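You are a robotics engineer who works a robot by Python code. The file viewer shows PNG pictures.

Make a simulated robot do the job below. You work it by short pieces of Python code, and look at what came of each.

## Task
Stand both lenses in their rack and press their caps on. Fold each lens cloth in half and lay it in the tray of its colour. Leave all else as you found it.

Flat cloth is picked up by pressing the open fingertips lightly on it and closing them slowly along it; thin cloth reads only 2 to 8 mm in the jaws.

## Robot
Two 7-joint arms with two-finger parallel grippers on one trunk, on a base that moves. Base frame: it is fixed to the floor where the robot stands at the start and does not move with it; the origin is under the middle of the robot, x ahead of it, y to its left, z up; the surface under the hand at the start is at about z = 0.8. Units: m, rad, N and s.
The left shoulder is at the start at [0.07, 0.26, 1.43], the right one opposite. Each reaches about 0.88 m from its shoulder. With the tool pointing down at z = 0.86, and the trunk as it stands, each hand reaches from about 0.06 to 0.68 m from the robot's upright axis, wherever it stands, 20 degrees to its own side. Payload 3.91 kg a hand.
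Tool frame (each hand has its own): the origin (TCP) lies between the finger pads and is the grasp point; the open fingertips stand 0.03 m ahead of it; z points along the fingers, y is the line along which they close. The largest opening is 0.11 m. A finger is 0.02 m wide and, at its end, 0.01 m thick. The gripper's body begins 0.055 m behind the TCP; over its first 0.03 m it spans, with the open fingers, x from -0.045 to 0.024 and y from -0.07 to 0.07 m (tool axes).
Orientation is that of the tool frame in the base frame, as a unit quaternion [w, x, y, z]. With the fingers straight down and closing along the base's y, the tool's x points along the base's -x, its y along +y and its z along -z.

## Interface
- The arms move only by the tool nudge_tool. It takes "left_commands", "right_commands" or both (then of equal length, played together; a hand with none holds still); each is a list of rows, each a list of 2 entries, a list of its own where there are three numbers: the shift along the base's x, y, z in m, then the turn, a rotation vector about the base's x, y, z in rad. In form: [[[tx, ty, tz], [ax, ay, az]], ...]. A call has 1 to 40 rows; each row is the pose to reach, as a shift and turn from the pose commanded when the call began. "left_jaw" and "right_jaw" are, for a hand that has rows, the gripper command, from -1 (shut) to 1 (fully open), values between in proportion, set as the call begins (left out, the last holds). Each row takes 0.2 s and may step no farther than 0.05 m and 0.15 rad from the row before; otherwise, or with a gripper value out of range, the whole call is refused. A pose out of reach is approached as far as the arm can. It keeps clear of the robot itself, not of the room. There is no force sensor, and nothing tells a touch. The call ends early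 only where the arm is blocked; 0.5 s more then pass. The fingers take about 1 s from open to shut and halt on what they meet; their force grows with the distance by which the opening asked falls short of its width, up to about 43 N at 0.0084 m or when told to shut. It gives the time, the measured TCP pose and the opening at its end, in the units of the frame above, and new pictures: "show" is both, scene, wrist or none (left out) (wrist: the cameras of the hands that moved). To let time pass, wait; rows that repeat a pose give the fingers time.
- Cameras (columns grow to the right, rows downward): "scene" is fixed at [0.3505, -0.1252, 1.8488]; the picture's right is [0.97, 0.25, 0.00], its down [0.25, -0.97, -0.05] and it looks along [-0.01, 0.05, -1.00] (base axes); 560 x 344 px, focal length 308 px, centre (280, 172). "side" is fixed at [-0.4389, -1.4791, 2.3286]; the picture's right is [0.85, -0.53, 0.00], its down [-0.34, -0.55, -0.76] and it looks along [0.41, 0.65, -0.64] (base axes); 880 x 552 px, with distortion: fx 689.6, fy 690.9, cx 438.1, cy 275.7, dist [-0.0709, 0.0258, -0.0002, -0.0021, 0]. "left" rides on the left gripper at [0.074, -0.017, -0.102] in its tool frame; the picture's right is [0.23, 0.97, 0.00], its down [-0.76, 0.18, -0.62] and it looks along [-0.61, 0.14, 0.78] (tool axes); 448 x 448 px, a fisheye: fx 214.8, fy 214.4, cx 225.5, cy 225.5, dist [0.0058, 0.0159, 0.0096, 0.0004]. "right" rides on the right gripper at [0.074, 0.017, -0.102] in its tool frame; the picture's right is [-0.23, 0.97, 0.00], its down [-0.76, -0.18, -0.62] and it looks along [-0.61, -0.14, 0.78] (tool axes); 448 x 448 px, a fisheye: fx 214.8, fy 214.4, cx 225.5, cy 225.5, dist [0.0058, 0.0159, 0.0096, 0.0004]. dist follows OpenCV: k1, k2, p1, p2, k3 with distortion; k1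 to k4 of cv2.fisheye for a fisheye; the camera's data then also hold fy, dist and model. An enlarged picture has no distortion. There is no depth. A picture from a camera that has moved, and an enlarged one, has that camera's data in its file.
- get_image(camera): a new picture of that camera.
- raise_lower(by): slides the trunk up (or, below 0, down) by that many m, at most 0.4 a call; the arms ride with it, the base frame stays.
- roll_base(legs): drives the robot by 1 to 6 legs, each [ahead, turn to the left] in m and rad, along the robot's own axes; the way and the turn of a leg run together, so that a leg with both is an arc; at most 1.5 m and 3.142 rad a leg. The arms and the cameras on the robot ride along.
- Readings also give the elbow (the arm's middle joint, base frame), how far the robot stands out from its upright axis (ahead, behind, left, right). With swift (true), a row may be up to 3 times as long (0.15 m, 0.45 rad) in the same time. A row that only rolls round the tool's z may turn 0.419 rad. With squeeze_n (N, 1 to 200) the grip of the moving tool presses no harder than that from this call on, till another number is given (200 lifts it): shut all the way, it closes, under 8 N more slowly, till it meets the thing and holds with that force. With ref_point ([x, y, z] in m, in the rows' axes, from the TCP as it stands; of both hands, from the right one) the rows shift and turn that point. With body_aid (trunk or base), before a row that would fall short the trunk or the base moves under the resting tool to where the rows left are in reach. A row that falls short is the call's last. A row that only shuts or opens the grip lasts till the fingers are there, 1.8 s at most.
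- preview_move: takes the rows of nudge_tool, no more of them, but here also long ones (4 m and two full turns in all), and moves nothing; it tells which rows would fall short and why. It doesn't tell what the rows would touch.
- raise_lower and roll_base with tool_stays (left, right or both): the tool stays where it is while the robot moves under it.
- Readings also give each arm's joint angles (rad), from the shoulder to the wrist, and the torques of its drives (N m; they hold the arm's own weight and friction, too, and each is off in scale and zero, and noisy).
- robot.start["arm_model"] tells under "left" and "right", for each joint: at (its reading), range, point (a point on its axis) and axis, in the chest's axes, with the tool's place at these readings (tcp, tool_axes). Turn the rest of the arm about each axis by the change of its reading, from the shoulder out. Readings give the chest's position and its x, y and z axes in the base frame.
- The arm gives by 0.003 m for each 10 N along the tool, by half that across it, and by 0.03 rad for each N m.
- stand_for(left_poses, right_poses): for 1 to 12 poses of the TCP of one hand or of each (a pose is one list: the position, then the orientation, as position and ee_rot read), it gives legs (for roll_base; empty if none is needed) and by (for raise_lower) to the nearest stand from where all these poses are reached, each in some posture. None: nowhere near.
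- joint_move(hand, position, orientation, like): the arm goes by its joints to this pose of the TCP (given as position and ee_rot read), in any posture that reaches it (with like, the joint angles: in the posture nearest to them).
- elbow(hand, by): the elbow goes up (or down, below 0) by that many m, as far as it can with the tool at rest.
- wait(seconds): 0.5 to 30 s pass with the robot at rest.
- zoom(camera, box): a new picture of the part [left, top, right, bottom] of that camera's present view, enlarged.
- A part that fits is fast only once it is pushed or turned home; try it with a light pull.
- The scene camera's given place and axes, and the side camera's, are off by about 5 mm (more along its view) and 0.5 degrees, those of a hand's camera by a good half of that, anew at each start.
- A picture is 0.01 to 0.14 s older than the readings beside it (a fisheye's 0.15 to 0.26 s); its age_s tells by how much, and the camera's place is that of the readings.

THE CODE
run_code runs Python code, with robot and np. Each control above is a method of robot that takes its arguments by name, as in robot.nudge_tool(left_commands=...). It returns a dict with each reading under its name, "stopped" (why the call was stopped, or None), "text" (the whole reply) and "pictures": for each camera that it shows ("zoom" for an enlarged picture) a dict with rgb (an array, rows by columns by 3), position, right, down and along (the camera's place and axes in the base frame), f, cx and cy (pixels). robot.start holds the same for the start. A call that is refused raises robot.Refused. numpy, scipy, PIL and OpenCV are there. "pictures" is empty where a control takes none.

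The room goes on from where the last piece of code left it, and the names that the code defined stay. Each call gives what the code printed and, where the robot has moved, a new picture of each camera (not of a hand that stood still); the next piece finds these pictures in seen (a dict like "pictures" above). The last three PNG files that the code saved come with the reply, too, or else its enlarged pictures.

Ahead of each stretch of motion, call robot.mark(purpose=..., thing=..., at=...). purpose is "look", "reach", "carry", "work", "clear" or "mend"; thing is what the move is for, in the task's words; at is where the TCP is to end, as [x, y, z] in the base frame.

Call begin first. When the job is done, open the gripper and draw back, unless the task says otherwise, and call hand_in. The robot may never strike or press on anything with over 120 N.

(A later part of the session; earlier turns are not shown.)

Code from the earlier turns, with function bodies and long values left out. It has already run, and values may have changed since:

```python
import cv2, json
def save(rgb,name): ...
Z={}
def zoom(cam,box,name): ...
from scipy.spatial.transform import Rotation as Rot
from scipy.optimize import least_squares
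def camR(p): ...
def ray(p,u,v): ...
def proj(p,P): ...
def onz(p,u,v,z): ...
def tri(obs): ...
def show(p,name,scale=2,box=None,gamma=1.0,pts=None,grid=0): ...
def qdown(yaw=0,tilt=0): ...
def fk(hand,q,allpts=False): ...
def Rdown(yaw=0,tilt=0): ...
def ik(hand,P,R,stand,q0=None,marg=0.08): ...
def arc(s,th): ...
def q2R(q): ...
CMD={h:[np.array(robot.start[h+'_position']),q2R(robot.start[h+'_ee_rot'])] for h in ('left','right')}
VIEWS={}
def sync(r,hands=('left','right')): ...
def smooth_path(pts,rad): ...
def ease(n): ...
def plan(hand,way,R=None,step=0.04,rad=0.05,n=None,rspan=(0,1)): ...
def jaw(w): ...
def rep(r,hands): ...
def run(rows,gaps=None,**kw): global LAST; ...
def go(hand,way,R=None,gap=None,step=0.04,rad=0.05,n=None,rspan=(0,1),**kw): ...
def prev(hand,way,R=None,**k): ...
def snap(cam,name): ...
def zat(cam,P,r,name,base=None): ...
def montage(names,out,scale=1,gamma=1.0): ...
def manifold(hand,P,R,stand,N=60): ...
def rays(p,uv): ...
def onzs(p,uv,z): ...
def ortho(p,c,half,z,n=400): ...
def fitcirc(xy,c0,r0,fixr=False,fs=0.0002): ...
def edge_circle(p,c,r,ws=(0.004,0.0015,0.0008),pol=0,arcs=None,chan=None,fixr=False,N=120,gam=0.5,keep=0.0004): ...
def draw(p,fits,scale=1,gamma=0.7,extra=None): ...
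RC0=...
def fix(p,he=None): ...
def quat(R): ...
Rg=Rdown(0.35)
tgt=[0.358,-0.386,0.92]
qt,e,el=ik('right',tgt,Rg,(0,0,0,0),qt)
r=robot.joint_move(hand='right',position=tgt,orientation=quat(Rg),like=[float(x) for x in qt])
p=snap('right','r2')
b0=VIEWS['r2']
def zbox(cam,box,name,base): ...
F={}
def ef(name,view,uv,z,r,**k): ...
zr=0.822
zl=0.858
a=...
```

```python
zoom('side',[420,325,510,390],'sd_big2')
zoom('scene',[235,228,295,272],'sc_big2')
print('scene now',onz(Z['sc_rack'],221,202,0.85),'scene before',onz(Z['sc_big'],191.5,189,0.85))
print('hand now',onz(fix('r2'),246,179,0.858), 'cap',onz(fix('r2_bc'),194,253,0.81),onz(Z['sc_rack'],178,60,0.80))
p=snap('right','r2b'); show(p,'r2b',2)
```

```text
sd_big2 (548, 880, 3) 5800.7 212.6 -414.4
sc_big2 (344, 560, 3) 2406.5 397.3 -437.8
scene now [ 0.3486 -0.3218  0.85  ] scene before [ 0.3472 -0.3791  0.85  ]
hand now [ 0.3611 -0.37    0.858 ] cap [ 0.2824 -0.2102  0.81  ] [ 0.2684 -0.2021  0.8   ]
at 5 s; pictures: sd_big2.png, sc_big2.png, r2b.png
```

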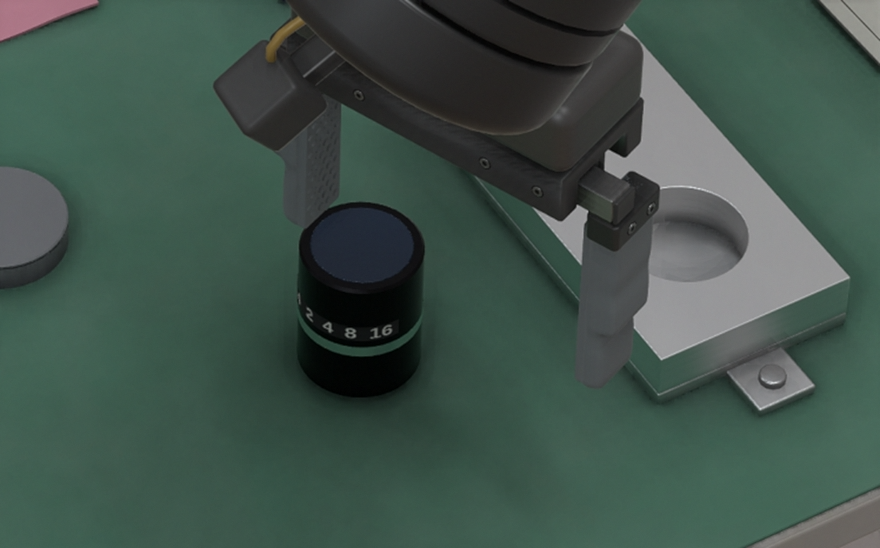

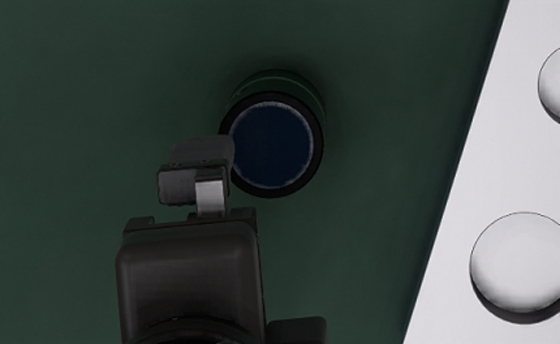

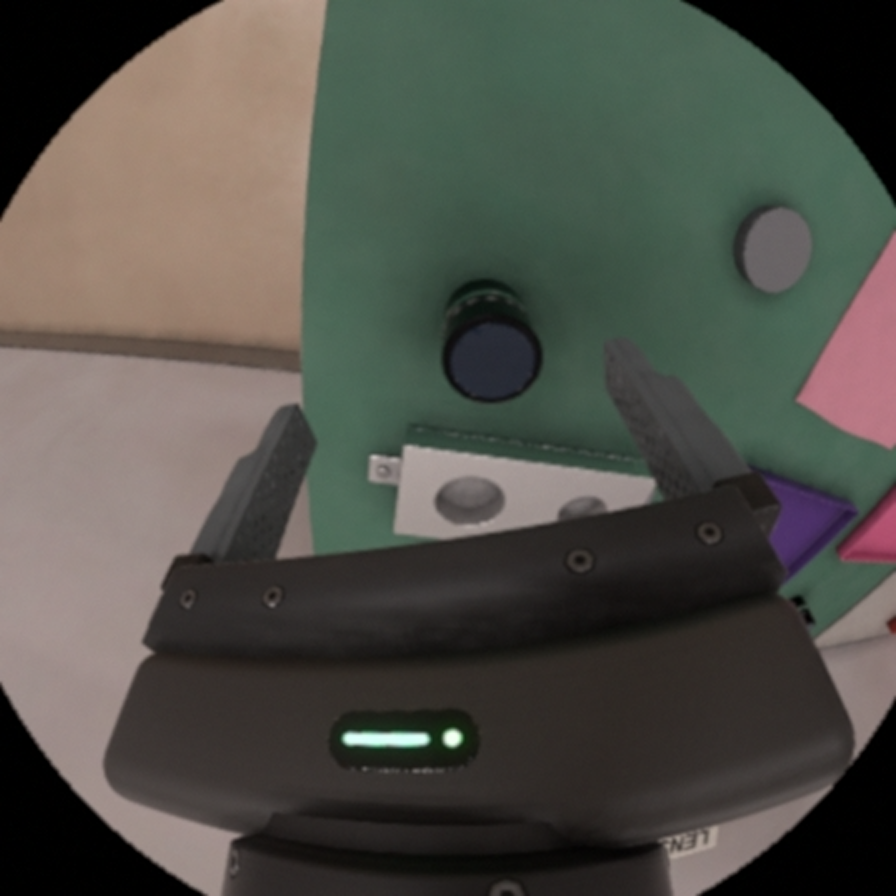

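```python
r=robot.wait(seconds=0.5); LAST=r; rep(r,['right'])
p=snap('right','r3'); p['cam']='right'; show(p,'r3',2); print(p['age_s'],p['Rt'].T@(p['position']-p['tcp']))
zoom('scene',[235,228,295,272],'sc_big3')
```

```text
right t 5.8 pos [ 0.3576 -0.3858  0.9201] err(mm) [-0.4  0.2  0.1] rot err [ 0.    -0.002  0.002] gap 0.1101 stopped None
    q [0.791, 1.019, -1.422, 1.859, -1.138, -0.515, 1.909] tau [12.72, 10.01, 5.59, 2.86, 0.08, -0.15, 0.11]
0.199 [ 0.0743  0.0163 -0.103 ]
sc_big3 (344, 560, 3) 2406.5 397.3 -437.8
at 6 s; pictures: scene, side, r3.png, sc_big3.png
```

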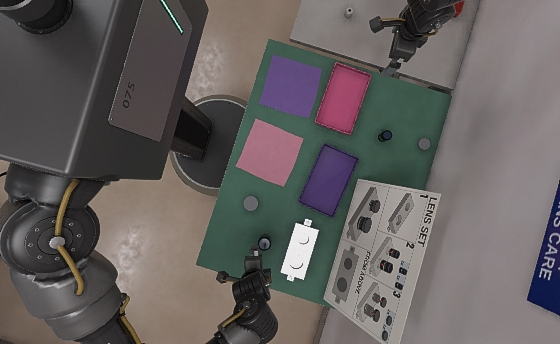

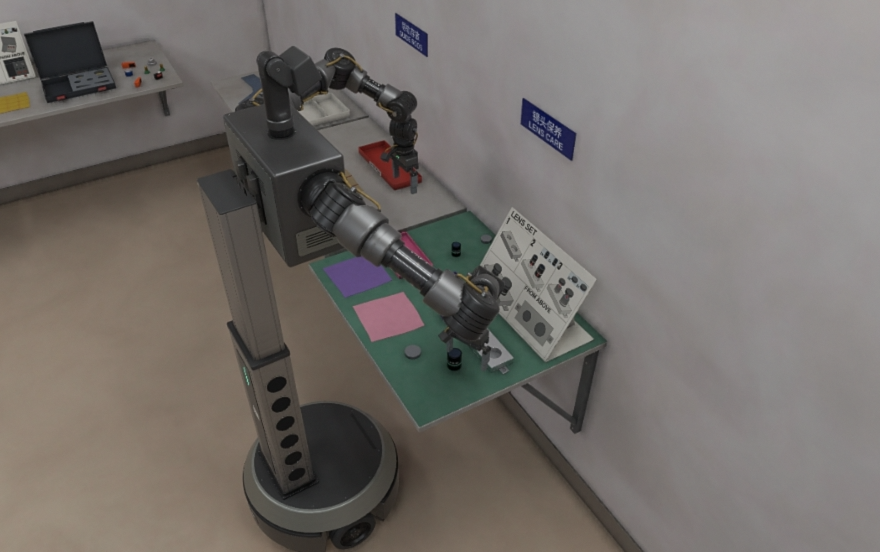

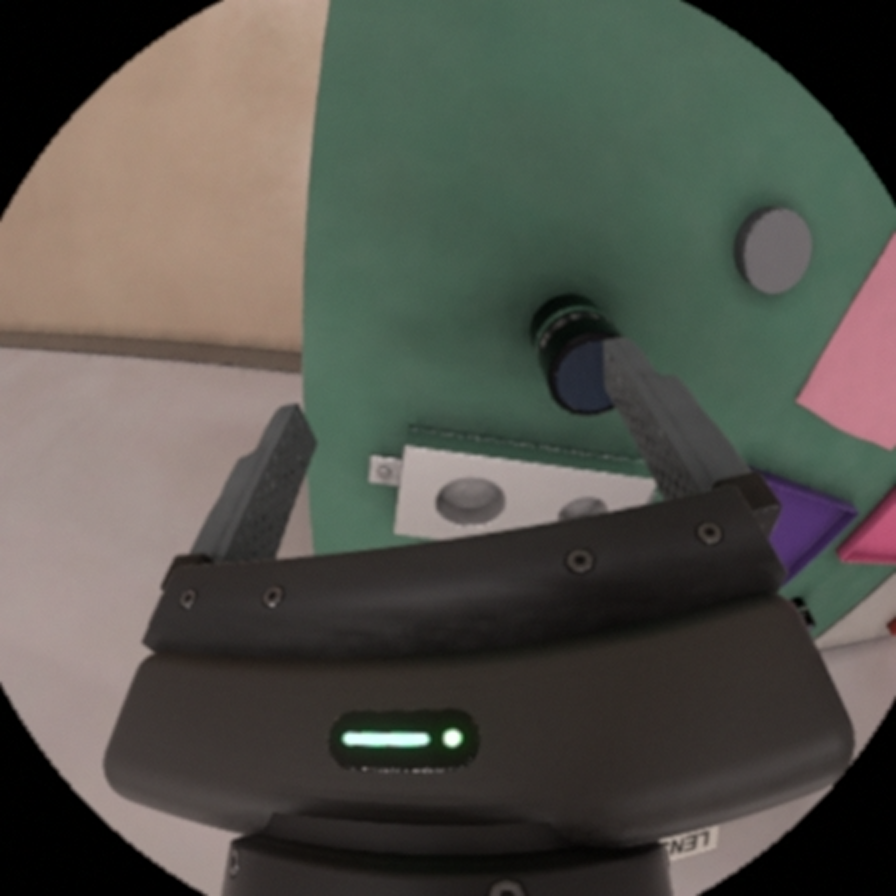

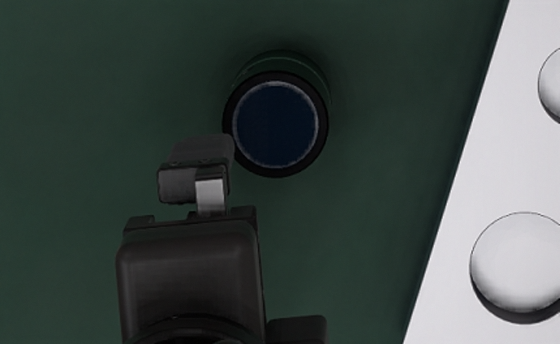

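```python
b0=VIEWS['r3']
zbox('right',[255,138,330,213],'r3_bl',b0); zbox('right',[178,200,268,290],'r3_bp',b0); zbox('right',[352,90,422,160],'r3_bc',b0)
a=[ef('bp','r3_bp',(283,248),zr,0.023,pol=1)]
a.append(ef('bc','r3_bc',(194,255),0.812,0.024,pol=-1,chan=(1,-0.7,0.3)))
c=onz(fix('r3'),294,187,zl); print(c)
f=edge_circle(fix('r3_bl'),c,0.018,pol=-1,chan=(-1,0,1.5),ws=(0.002,0.001,0.0008),arcs=[(175,365)]); f['view']='r3_bl'; F[('bg2','r3_bl')]=f; print(f['c'],f['r'],f['rms'],f['n'])
a.append(draw(fix('r3_bl'),[f]))
montage(a,'m1')
show(VIEWS['r3_bp'],'m2',2,gamma=0.8)
show(VIEWS['r1_rack'],'m3',3,box=[60,180,448,420])
```

```text
bp r3_bp [ 0.4847 -0.3572  0.822 ] r 0.02367 rms 0.00009 120 120
bc r3_bc [ 0.284  -0.2088  0.812 ] r 0.02530 rms 0.00012 120 120
[ 0.3617 -0.324   0.858 ]
[ 0.363  -0.3237  0.858 ] 0.017627846780660057 0.00020103027761630513 41
at 6 s; pictures: m1.png, m2.png, m3.png
```

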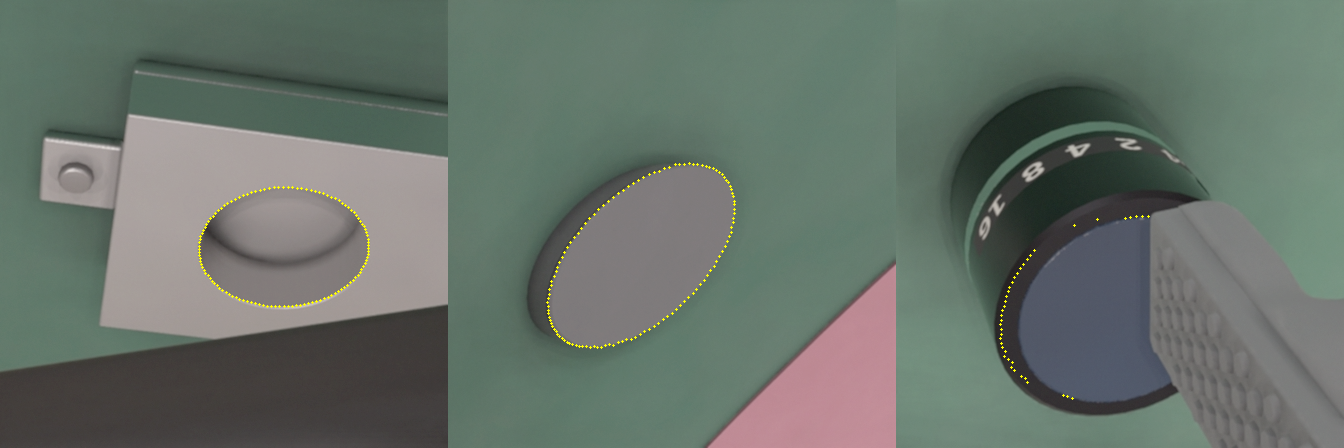

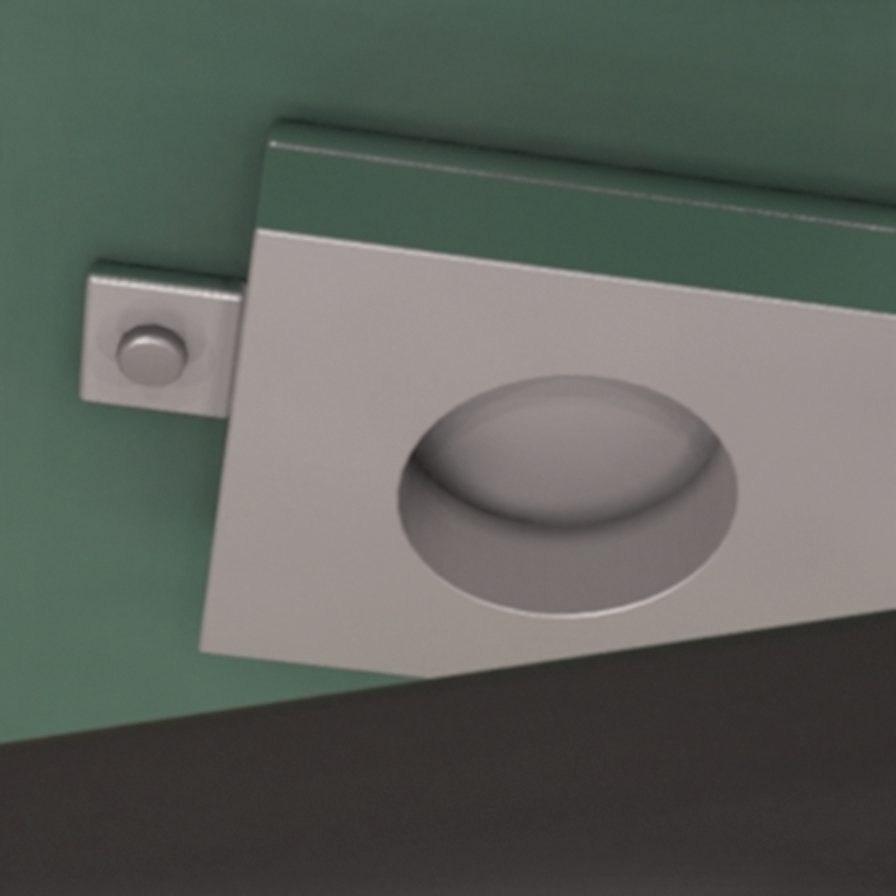

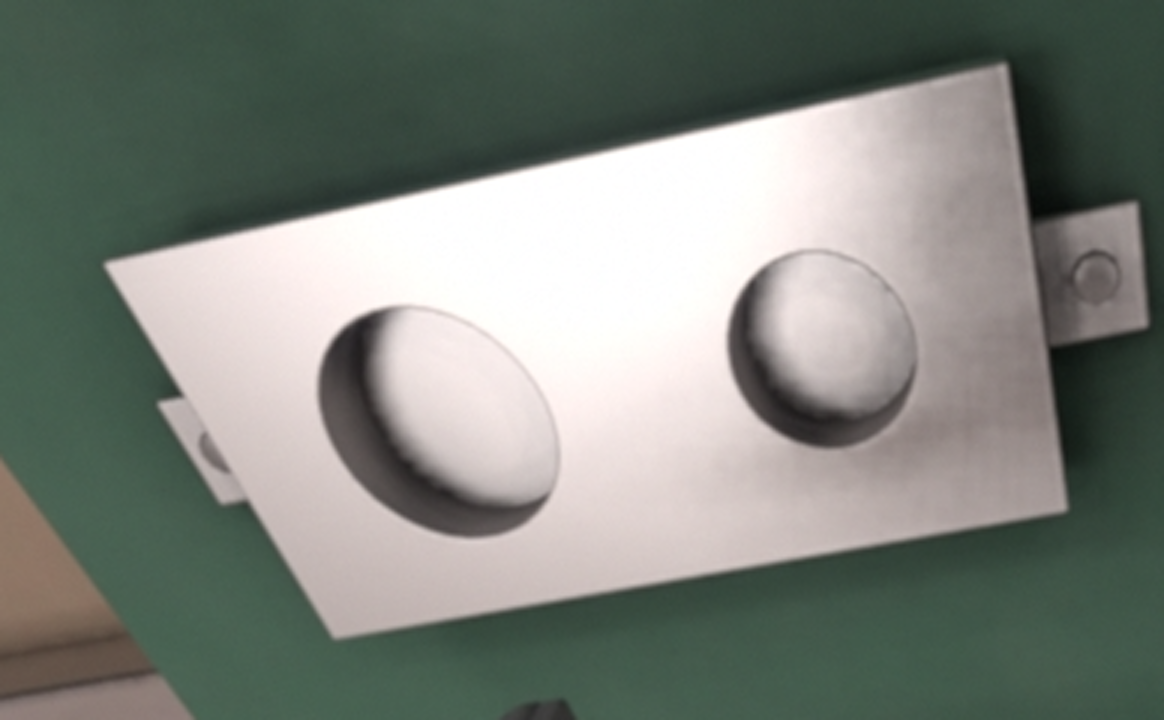

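```python
HE={'right':dict(t=np.zeros(3),w=np.zeros(3)),'left':dict(t=np.zeros(3),w=np.zeros(3))}
T0={'right':np.array([0.074,0.017,-0.103]),'left':np.array([0.074,-0.017,-0.103])}
def fix(p,he=None,dp=None):
    if isinstance(p,str): p=VIEWS[p]
    he=he or HE[p['cam']]; q=dict(p)
    Rc=camR(p); Rt=Rc@RC0[p['cam']].T
    R=Rc@Rot.from_rotvec(he['w']).as_matrix()
    dp=np.zeros(3) if dp is None else dp
    q['tcp']=np.array(p['position'])-Rt@T0[p['cam']]+dp
    q['position']=np.array(p['position'])+Rt@he['t']+dp; q['right'],q['down'],q['along']=R.T; q['Rt']=Rt
    return q
f=edge_circle(fix('r3_bl'),onz(fix('r3_bl'),225,308,zl),0.018,pol=-1,chan=(-1,0,1.5),ws=(0.003,0.001,0.0008),arcs=[(195,375)]); f['view']='r3_bl'; F[('bg2','r3_bl')]=f; print(f['c'],f['r'],f['rms'],f['n'])
montage([draw(fix('r3_bl'),[f])],'m1')
F.pop(('bg','r2_bl'),None); F.pop(('bp','r2_bp'),None)
up=lambda u,v,s,l=0,t=0:((u+.5)/s-.5+l,(v+.5)/s-.5+t)
PTS={('c1','r_rack2'):(96,243),('c1','r1_rack'):up(103,264,3,60,180),('c1','r3_bp'):up(256,229,2),
     ('c2','r_rack2'):(187,374),('c2','r1_rack'):up(334,639,3,60,180),('c2','r3_bp'):up(199,652,2),
     ('c3','r_rack2'):(371,173),('c3','r1_rack'):up(1007,63,3,60,180),('c4','r_rack2'):(408,330),('c4','r1_rack'):up(1068,511,3,60,180)}
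FING=[('r2_fa',(275,93),1,-1),('r2_fa',(338,204),-1,-1),('r2_fb',(100,113),1,1),('r2_fb',(100,243),-1,1)]
def posekey(v):
    p=VIEWS[v]; return (p['cam'],)+tuple(np.round(p['position'],4))
def BA(circ,pts,fing,init,tie,sp=0.0004,verbose=True,extra=None):
    # init: name->[x,y,z(,r)] ; tie: name->name whose z it shares
    names=sorted({k[0] for k in circ}|{k[0] for k in pts}); keys=sorted({posekey(k[1]) for k in list(circ)+list(pts)})
    cams=sorted({k[0] for k in keys})
    x0=[]; idx={}
    def add(n,v): idx[n]=slice(len(x0),len(x0)+len(v)); x0.extend(v)
    for c in cams: add('t'+c,HE[c]['t']); add('w'+c,HE[c]['w'])
    add('fing',[0.01,0.0,0.03])
    for n in names: add(n,init[n])
    for k in keys: add(k,[0,0,0])
    x0=np.array(x0,float)
    def P(x,n):
        v=x[idx[n]].copy()
        if n in tie: v[2]=x[idx[tie[n]]][2]
        return v
    def V(x,v):
        c=VIEWS[v]['cam']; k=posekey(v)
        return fix(v,dict(t=x[idx['t'+c]],w=x[idx['w'+c]]),x[idx[k]] if k in idx else None)
    def res(x,det=False):
        out=[]; D={}
        for (n,v),f in circ.items():
            c=P(x,n); X=onzs(V(x,v),f['uv'],c[2]); e=np.hypot(X[:,0]-c[0],X[:,1]-c[1])-c[3]
            D[(n,v)]=e; out.append(e/0.0001*np.sqrt(8/len(e))*f.get('w',1))
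        for (n,v),uv in pts.items():
            o,d=ray(V(x,v),*uv); X=P(x,n)[:3]-o; e=X-d*(X@d); D[(n,v)]=e; out.append(e/0.0004)
        fw,fy,fz=x[idx['fing']]
        for i,(v,uv,sx,sy) in enumerate(fing):
            p=V(x,v); o,d=ray(p,*uv); X=p['tcp']+p['Rt']@np.array([sx*fw,sy*(p['gap']/2+fy),fz])-o; e=X-d*(X@d); D[('f%d'%i,v)]=e; out.append(e/0.0003)
        out.append([(fw-0.01)/0.002,fy/0.0007,(fz-0.03)/0.0005])
        for c in cams: out+= [x[idx['t'+c]]/0.003,x[idx['w'+c]]/0.005]
        for k in keys: out.append(x[idx[k]]/sp)
        for n in tie:
            if n in idx: out.append([(x[idx[n]][2]-x[idx[tie[n]]][2])/0.001])
        if extra: out.append(extra(lambda n:P(x,n)))
        return D if det else np.concatenate(out)
    s=least_squares(res,x0,x_scale=1e-3,loss='soft_l1',f_scale=2); x=s.x
    sd=np.sqrt(np.diag(np.linalg.pinv(s.jac.T@s.jac)))
    for c in cams: HE[c]=dict(t=x[idx['t'+c]].copy(),w=x[idx['w'+c]].copy())
    sol={n:P(x,n) for n in names}
    if verbose:
        for n in idx: print(n,(P(x,n) if n in names else x[idx[n]]).round(4),'sd mm',(sd[idx[n]]*1000).round(1))
        print({k:round(float(np.sqrt(np.mean(e**2))*1000),2) for k,e in res(x,True).items()})
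    return sol
INIT={'bp':[0.48,-0.36,0.825,0.0233],'sp':[0.484,-0.28,0.825,0.0185],'bg':[0.362,-0.387,0.86,0.018],'bg2':[0.362,-0.324,0.86,0.018],'bc':[0.284,-0.209,0.812,0.025],
      'c1':[0.438,-0.403,0.825],'c2':[0.518,-0.407,0.825],'c3':[0.446,-0.234,0.825],'c4':[0.525,-0.238,0.825]}
TIE={k:'bp' for k in('sp','c1','c2','c3','c4')}; TIE['bg2']='bg'
C={k:v for k,v in F.items() if k[0]!='bc'}
for k in C: C[k]['w']=0.5 if k[1].startswith('r_') else 1
SOL=BA(C,PTS,FING,INIT,TIE,extra=lambda P:[(P('bg')[3]-P('bg2')[3])/0.0001])
```

```text
[ 0.3628 -0.3203  0.858 ] 0.01813022777220804 4.079296778575182e-05 60
tright [0.0019 0.0008 0.0036] sd mm [0.9 0.4 1.6]
wright [-0.0014  0.0039 -0.0018] sd mm [2.  2.2 1.7]
fing [0.0097 0.0005 0.0299] sd mm [0.2 0.6 0.5]
bg [ 0.3619 -0.3851  0.8561  0.0179] sd mm [1.  1.  1.9 0.1]
bg2 [ 0.3602 -0.3204  0.8561  0.018 ] sd mm [1.1 0.6 2.1 0.1]
bp [ 0.4787 -0.3571  0.8228  0.0233] sd mm [0.9 0.4 1.5 0.1]
c1 [ 0.4371 -0.4021  0.8228] sd mm [0.9 0.5 1.8]
c2 [ 0.5165 -0.4056  0.8228] sd mm [0.9 0.6 1.8]
c3 [ 0.4448 -0.2331  0.8228] sd mm [1.  0.6 1.8]
c4 [ 0.524  -0.2369  0.8228] sd mm [1.  0.6 1.8]
sp [ 0.4823 -0.2776  0.8228  0.0184] sd mm [0.9 0.4 1.8 0.1]
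('right', np.float64(0.282), np.float64(-0.3961), np.float64(1.0229)) [ 0.     -0.0002  0.0002] sd mm [0.4 0.4 0.4]
('right', np.float64(0.4308), np.float64(-0.2379), np.float64(1.0507)) [ 0.      0.0016 -0.0009] sd mm [0.3 0.5 0.4]
('right', np.float64(0.4751), np.float64(-0.1977), np.float64(1.0643)) [-0.0001 -0.0008  0.0004] sd mm [0.3 0.6 0.4]
{('bp', 'r_rack2'): 0.19, ('bp', 'r1_bp'): 0.07, ('sp', 'r1_sp'): 0.06, ('sp', 'r_rack2'): 0.21, ('bg', 'r_rack'): 0.22, ('bg', 'r1_bl'): 0.12, ('bp', 'r3_bp'): 0.09, ('bg2', 'r3_bl'): 0.05, ('c1', 'r_rack2'): 0.16, ('c1', 'r1_rack'): 0.07, ('c1', 'r3_bp'): 0.17, ('c2', 'r_rack2'): 0.18, ('c2', 'r1_rack'): 0.13, ('c2', 'r3_bp'): 0.14, ('c3', 'r_rack2'): 0.09, ('c3', 'r1_rack'): 0.09, ('c4', 'r_rack2'): 0.16, ('c4', 'r1_rack'): 0.16, ('f0', 'r2_fa'): 0.09, ('f1', 'r2_fa'): 0.18, ('f2', 'r2_fb'): 0.03, ('f3', 'r2_fb'): 0.15}
at 6 s; pictures: m1.png
```

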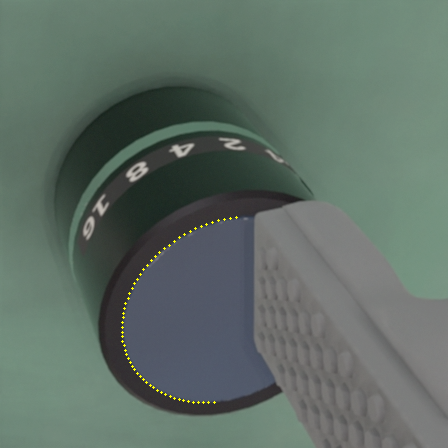

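```python
def zon(p,uv,xy):
    o,d=ray(p,*uv); t=((np.array(xy)-o[:2])@d[:2])/(d[:2]@d[:2]); X=o+t*d; return X
p=fix('r3_bp'); print('rack foot',zon(p,up(275,122,2),SOL['c1'][:2]),'seam',zon(p,up(271,143,2),SOL['c1'][:2]))
def circ(c,r,n=90): 
    t=np.linspace(0,2*np.pi,n,endpoint=False); return np.array(c[:3])+r*np.c_[np.cos(t),np.sin(t),0*t]
c=SOL['bp']; ims=[]
for v in('r3_bp','r1_bp'):
    p=fix(v); ims.append(draw(p,[],extra=[proj(p,circ([c[0],c[1],z],c[3],40)) for z in (c[2],c[2]-0.02)]))
c=SOL['bg2']; p=fix('r3_bl')
ims.append(draw(p,[],extra=[proj(p,circ([c[0],c[1],z],0.022,40)) for z in (c[2],0.799)]))
montage(ims,'m1',1.4)
f=edge_circle(p,c[:3],0.022,pol=1,ws=(0.0015,0.0008),arcs=[(280,375)]); print(f['c'],f['r'],f['rms'])
```

```text
rack foot [ 0.4371 -0.4016  0.7993] seam [ 0.4371 -0.4017  0.8041]
[ 0.3596 -0.3211  0.8561] 0.02135130513948602 4.8480893412223e-05
at 6 s; pictures: m1.png
```

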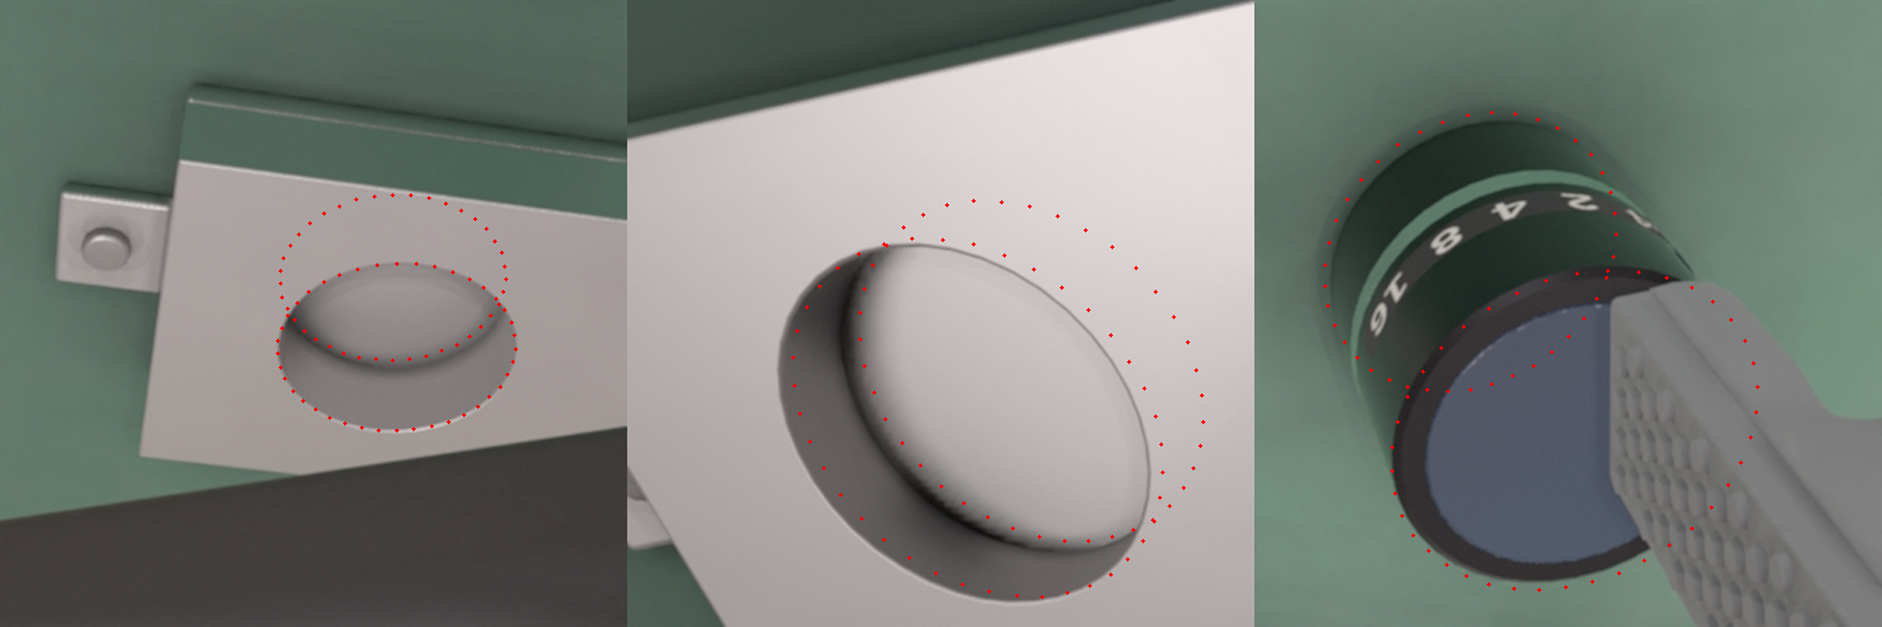

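```python
def run(rows,gaps=None,check=True,**kw):
    global LAST
    a={h+'_commands':v for h,v in rows.items()}
    if check:
        t=robot.preview_move(**a,**({'ref_point':kw['ref_point']} if 'ref_point' in kw else {}))['text']
        if 'short' in t: raise RuntimeError(t)
    for h,g in (gaps or {}).items():
        if g is not None: a[h+'_jaw']=jaw(g)
    r=robot.nudge_tool(**a,**kw); LAST=r
    for h,v in rows.items():
        CMD[h]=[CMD[h][0]+np.array(v[-1][0]),Rot.from_rotvec(v[-1][1]).as_matrix()@CMD[h][1]]
    rep(r,rows.keys())
    if r['stopped'] or 'out of reach' in r['text']: print(r['text'])
    return r
def snap(cam,name):
    r=robot.get_image(camera=cam); p=dict(r['pictures'][cam]); p['cam']=cam
    if cam in('left','right'):
        p['tcp']=np.array(LAST[cam+'_position']); p['Rt']=q2R(LAST[cam+'_ee_rot']); p['gap']=LAST[cam+'_finger_gap']
        print(name,'tcp by camera',fix(p)['tcp'],'err vs cmd mm',((fix(p)['tcp']-CMD[cam][0])*1000).round(1),'rot',Rot.from_matrix(fix(p)['Rt']@CMD[cam][1].T).as_rotvec().round(4))
    VIEWS[name]=p; return p
def zat(base,P,r,name):
    b=VIEWS[base]; p=fix(b); P=np.array(P[:3],float); o=p['position']; d=P-o; d/=np.linalg.norm(d)
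    a=np.cross(d,[0.3,0.5,0.1]); a/=np.linalg.norm(a); bb=np.cross(d,a)
    uv=proj(p,[P+r*(np.cos(t)*a+np.sin(t)*bb) for t in np.linspace(0,6.28,24)])
    box=[int(max(0,uv[:,0].min())),int(max(0,uv[:,1].min())),int(min(448,uv[:,0].max()+1)),int(min(448,uv[:,1].max()+1))]
    return zbox(b['cam'],box,name,b)
robot.mark(purpose='reach',thing='big lens',at=[0.360,-0.3204,0.858])
r=go('right',[(0.360,-0.3204,0.912),(0.360,-0.3204,0.858)],gap=0.075,step=0.03,rad=0.03)
p=snap('right','r4'); show(p,'r4',2)
zat('r4',SOL['bg2'],0.027,'r4_bl')
f=edge_circle(fix('r4_bl'),SOL['bg2'][:3],0.018,pol=-1,chan=(-1,0,1.5),ws=(0.003,0.001,0.0008)); f['view']='r4_bl'; print(f['c'],f['r'],f['rms'],f['n'])
montage([draw(fix('r4_bl'),[f])],'m1')
```

```text
right t 7.5 pos [ 0.36   -0.3223  0.8582] err(mm) [ 0.  -1.9  0.2] rot err [ 0.    -0.002  0.002] gap 0.0752 stopped None
    q [0.735, 0.82, -1.487, 1.719, -1.054, -0.609, 1.925] tau [12.96, 8.81, 4.91, 3.09, 0.17, -0.12, 0.09]
r4 tcp by camera [ 0.3577 -0.3206  0.8594] err vs cmd mm [-2.3 -0.2  1.4] rot [ 0.0036 -0.0008  0.0033]
[ 0.3584 -0.3196  0.8561] 0.018017602771056313 6.39767563460435e-05 120
at 7 s; pictures: scene, right, side, r4.png, m1.png
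```

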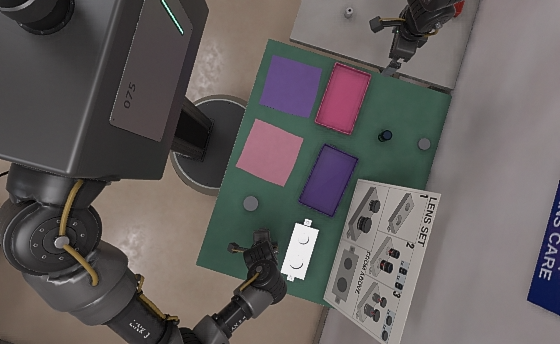

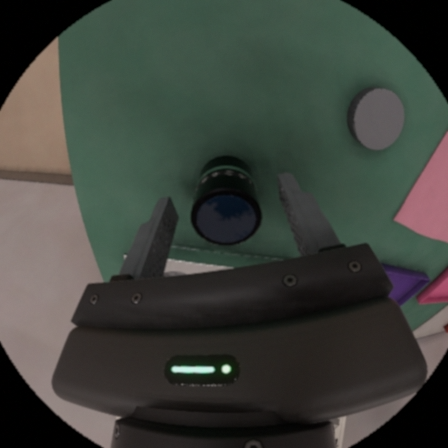

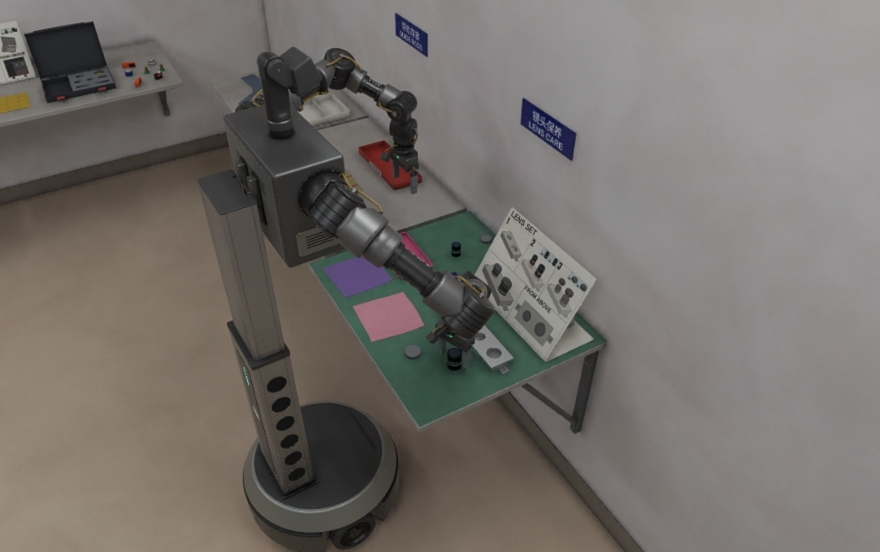

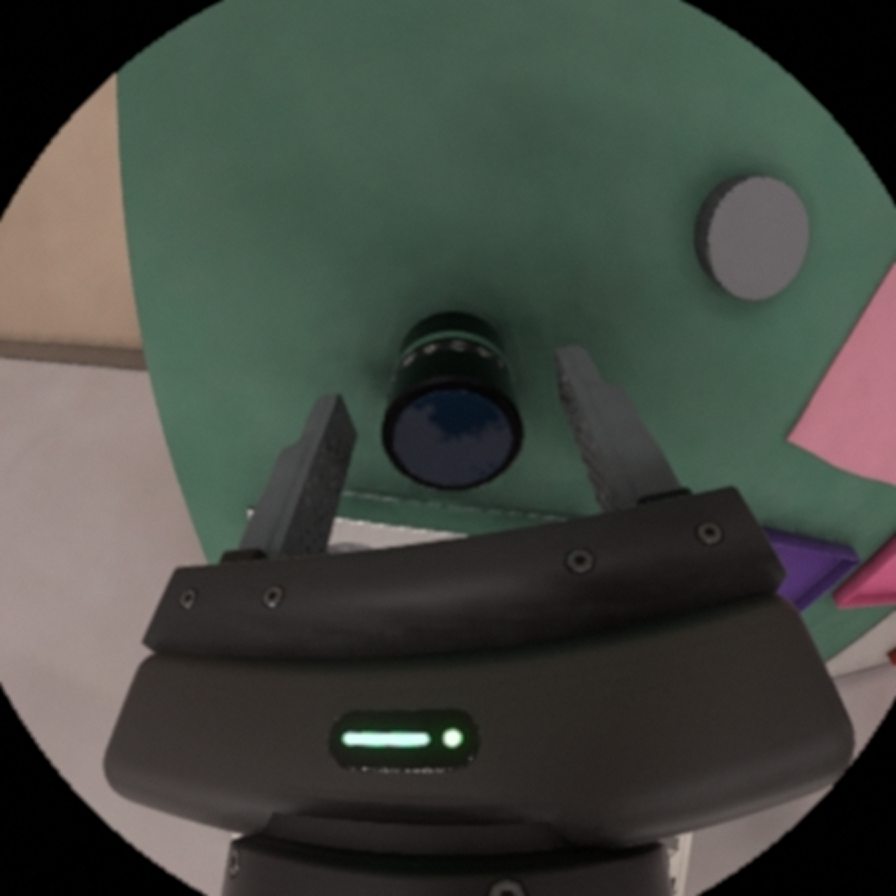

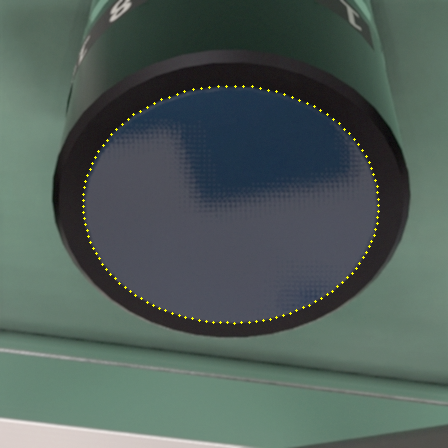

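```python
F[('bg2','r4_bl')]=f
b0=VIEWS['r4']
zbox('right',[135,180,195,240],'r4_fa',b0); zbox('right',[260,160,320,220],'r4_fb',b0); zbox('right',[338,78,415,158],'r4_bc',b0)
im=ef('bc','r4_bc',(240,230),0.812,0.025,pol=-1,chan=(1,-0.7,0.3),ws=(0.006,0.002,0.0008))
montage(['r4_fa','r4_fb',im],'m1',gamma=0.7)
def grip(hand,gap,n=1,**kw): return run({hand:[[[0,0,0],[0,0,0]]]*n},{hand:gap},check=False,**kw)
robot.mark(purpose='reach',thing='big lens',at=[0.360,-0.3204,0.858])
r=grip('right',0.0,squeeze_n=30)
if 0.038<r['right_finger_gap']<0.047:
    robot.mark(purpose='carry',thing='big lens',at=[0.4787,-0.3571,0.863])
    r=go('right',[(0.360,-0.3204,0.912),(0.4787,-0.3571,0.912),(0.4787,-0.3571,0.892)],step=0.03,rad=0.03)
    p=snap('right','r5'); show(p,'r5',2)
```

```text
bc r4_bc [ 0.2733 -0.2027  0.812 ] r 0.02662 rms 0.00022 51 115
right t 9.0 pos [ 0.3598 -0.3206  0.8567] err(mm) [-0.2 -0.2 -1.3] rot err [ 0.    -0.002  0.002] gap 0.0432 stopped None
    q [0.735, 0.82, -1.485, 1.716, -1.054, -0.607, 1.923] tau [12.43, 7.86, 4.95, 3.28, 0.23, -0.01, 0.11]
right t 11.3 pos [ 0.4788 -0.3585  0.8921] err(mm) [ 0.1 -1.4  0.1] rot err [0.    0.    0.004] gap 0.0432 stopped None
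    q [0.913, 0.742, -1.408, 1.368, -1.164, -0.394, 1.721] tau [18.86, 7.93, 6.11, 2.44, 0.2, -0.05, 0.23]
r5 tcp by camera [ 0.4788 -0.3584  0.8912] err vs cmd mm [ 0.1 -1.3 -0.8] rot [0.0024 0.0025 0.0049]
at 11 s; pictures: scene, right, side, m1.png, r5.png
```

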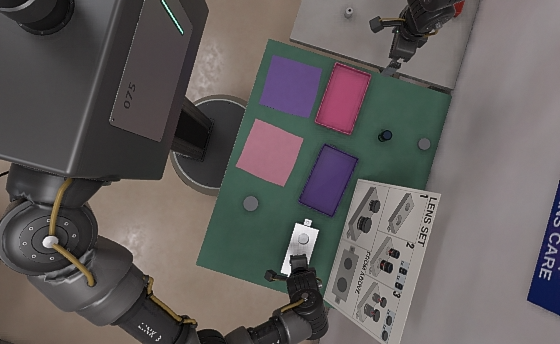

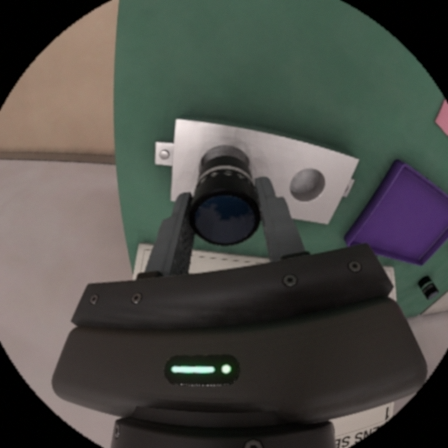

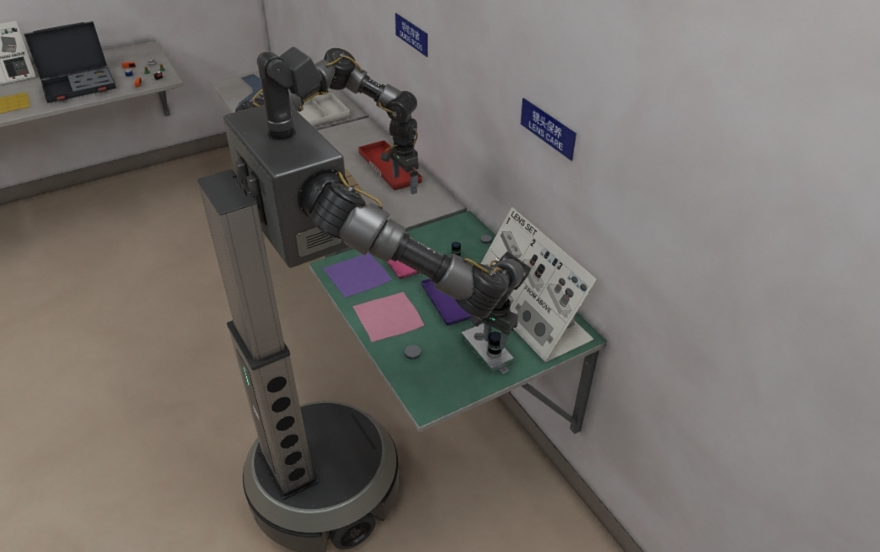

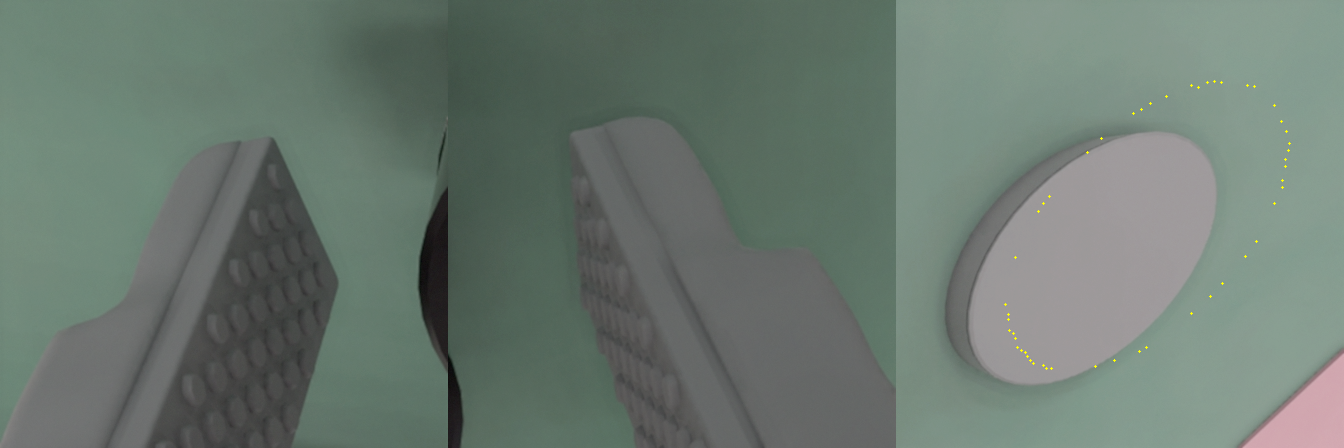

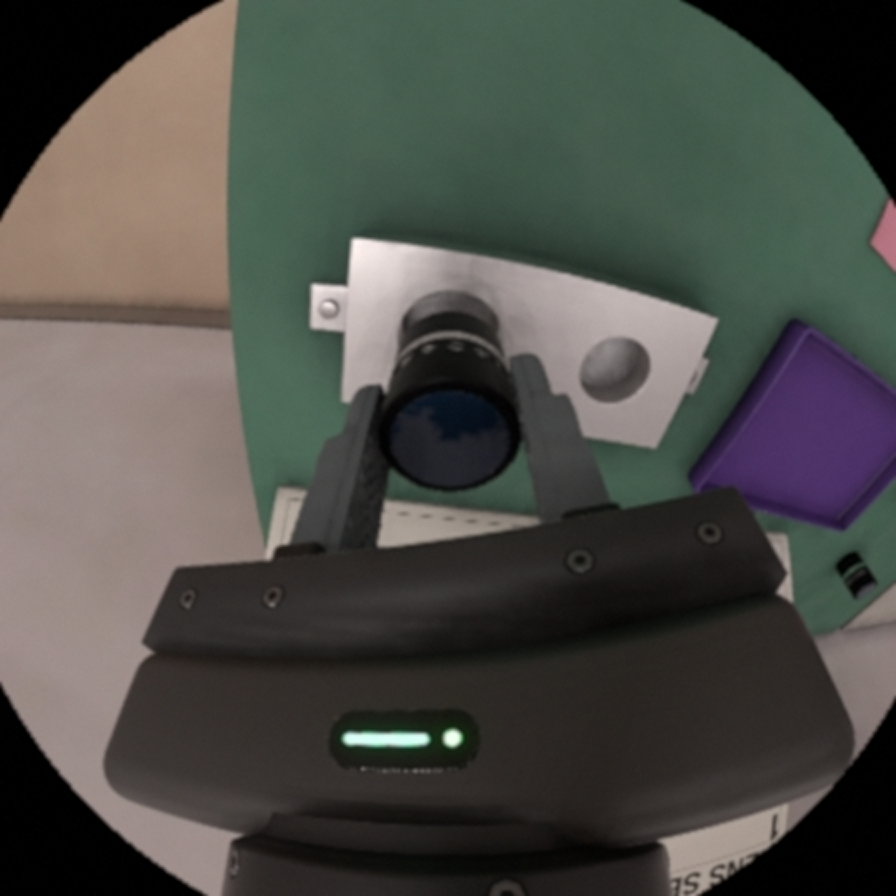

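```python
ef('bc','r4_bc',(196,257),0.812,0.025,pol=-1,chan=(1,-0.7,0.3))
zat('r5',SOL['bp'],0.032,'r5_bp'); zat('r5',SOL['sp'],0.026,'r5_sp'); zat('r5',[0.4787,-0.3571,0.89],0.027,'r5_bl')
def ef2(name,view,c,r,store=True,**k):
    p=fix(view); f=edge_circle(p,c[:3],r,**k); f['view']=view
    if store: F[(name,view)]=f
    print(name,view,f['c'],'r %.5f rms %.5f'%(f['r'],f['rms']),f['n'],f['N']); return f
GL=dict(pol=-1,chan=(-1,0,1.5),ws=(0.003,0.001,0.0008))
f1=ef2('bp','r5_bp',SOL['bp'],0.0233,pol=1,arcs=[(125,275)],ws=(0.002,0.001,0.0008))
f2=ef2('sp','r5_sp',SOL['sp'],0.0184,pol=1)
f3=ef2('held','r5_bl',[0.4787,-0.3571,0.8901],0.018,store=False,**GL)
p=fix('r5_bp')
montage([draw(p,[f1],extra=[proj(p,circ([f3['c'][0],f3['c'][1],0.8901-0.056],0.0218,60))]),draw(fix('r5_sp'),[f2]),draw(fix('r5_bl'),[f3])],'m1',1.4)
```

```text
bc r4_bc [ 0.2798 -0.2105  0.812 ] r 0.02496 rms 0.00011 120 120
bp r5_bp [ 0.4799 -0.357   0.8228] r 0.02366 rms 0.00023 21 40
sp r5_sp [ 0.4784 -0.2814  0.8228] r 0.01773 rms 0.00008 120 120
held r5_bl [ 0.4783 -0.3584  0.8901] r 0.01770 rms 0.00005 120 120
at 11 s; pictures: m1.png
```

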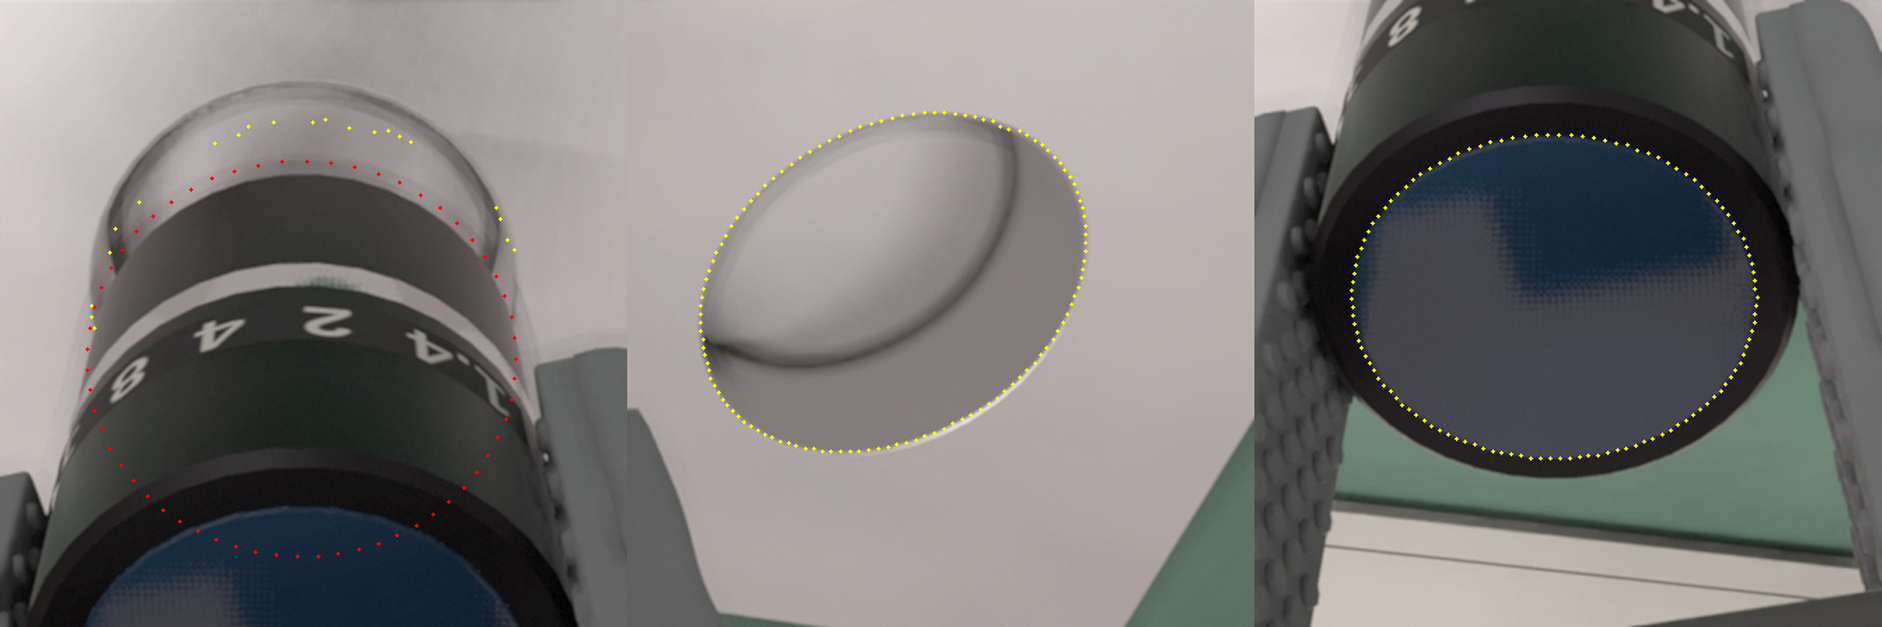

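```python
zat('r5',SOL['c1'],0.02,'r5_c1'); zat('r5',SOL['c2'],0.02,'r5_c2'); zat('r5',SOL['c3'],0.02,'r5_c3'); zat('r5',SOL['c4'],0.02,'r5_c4')
def subpix(v,uv,win=7):
    g=cv2.cvtColor(VIEWS[v]['rgb'],cv2.COLOR_RGB2GRAY).astype(np.float32)
    return cv2.cornerSubPix(g,np.array([[uv]],np.float32),(win,win),(-1,-1),(3,50,0.01))[0,0]
montage([draw(fix('r5_c%d'%i),[],extra=[proj(fix('r5_c%d'%i),SOL['c%d'%i])]) for i in (1,2,3,4)],'m1')
```

```text
at 11 s; pictures: m1.png
```

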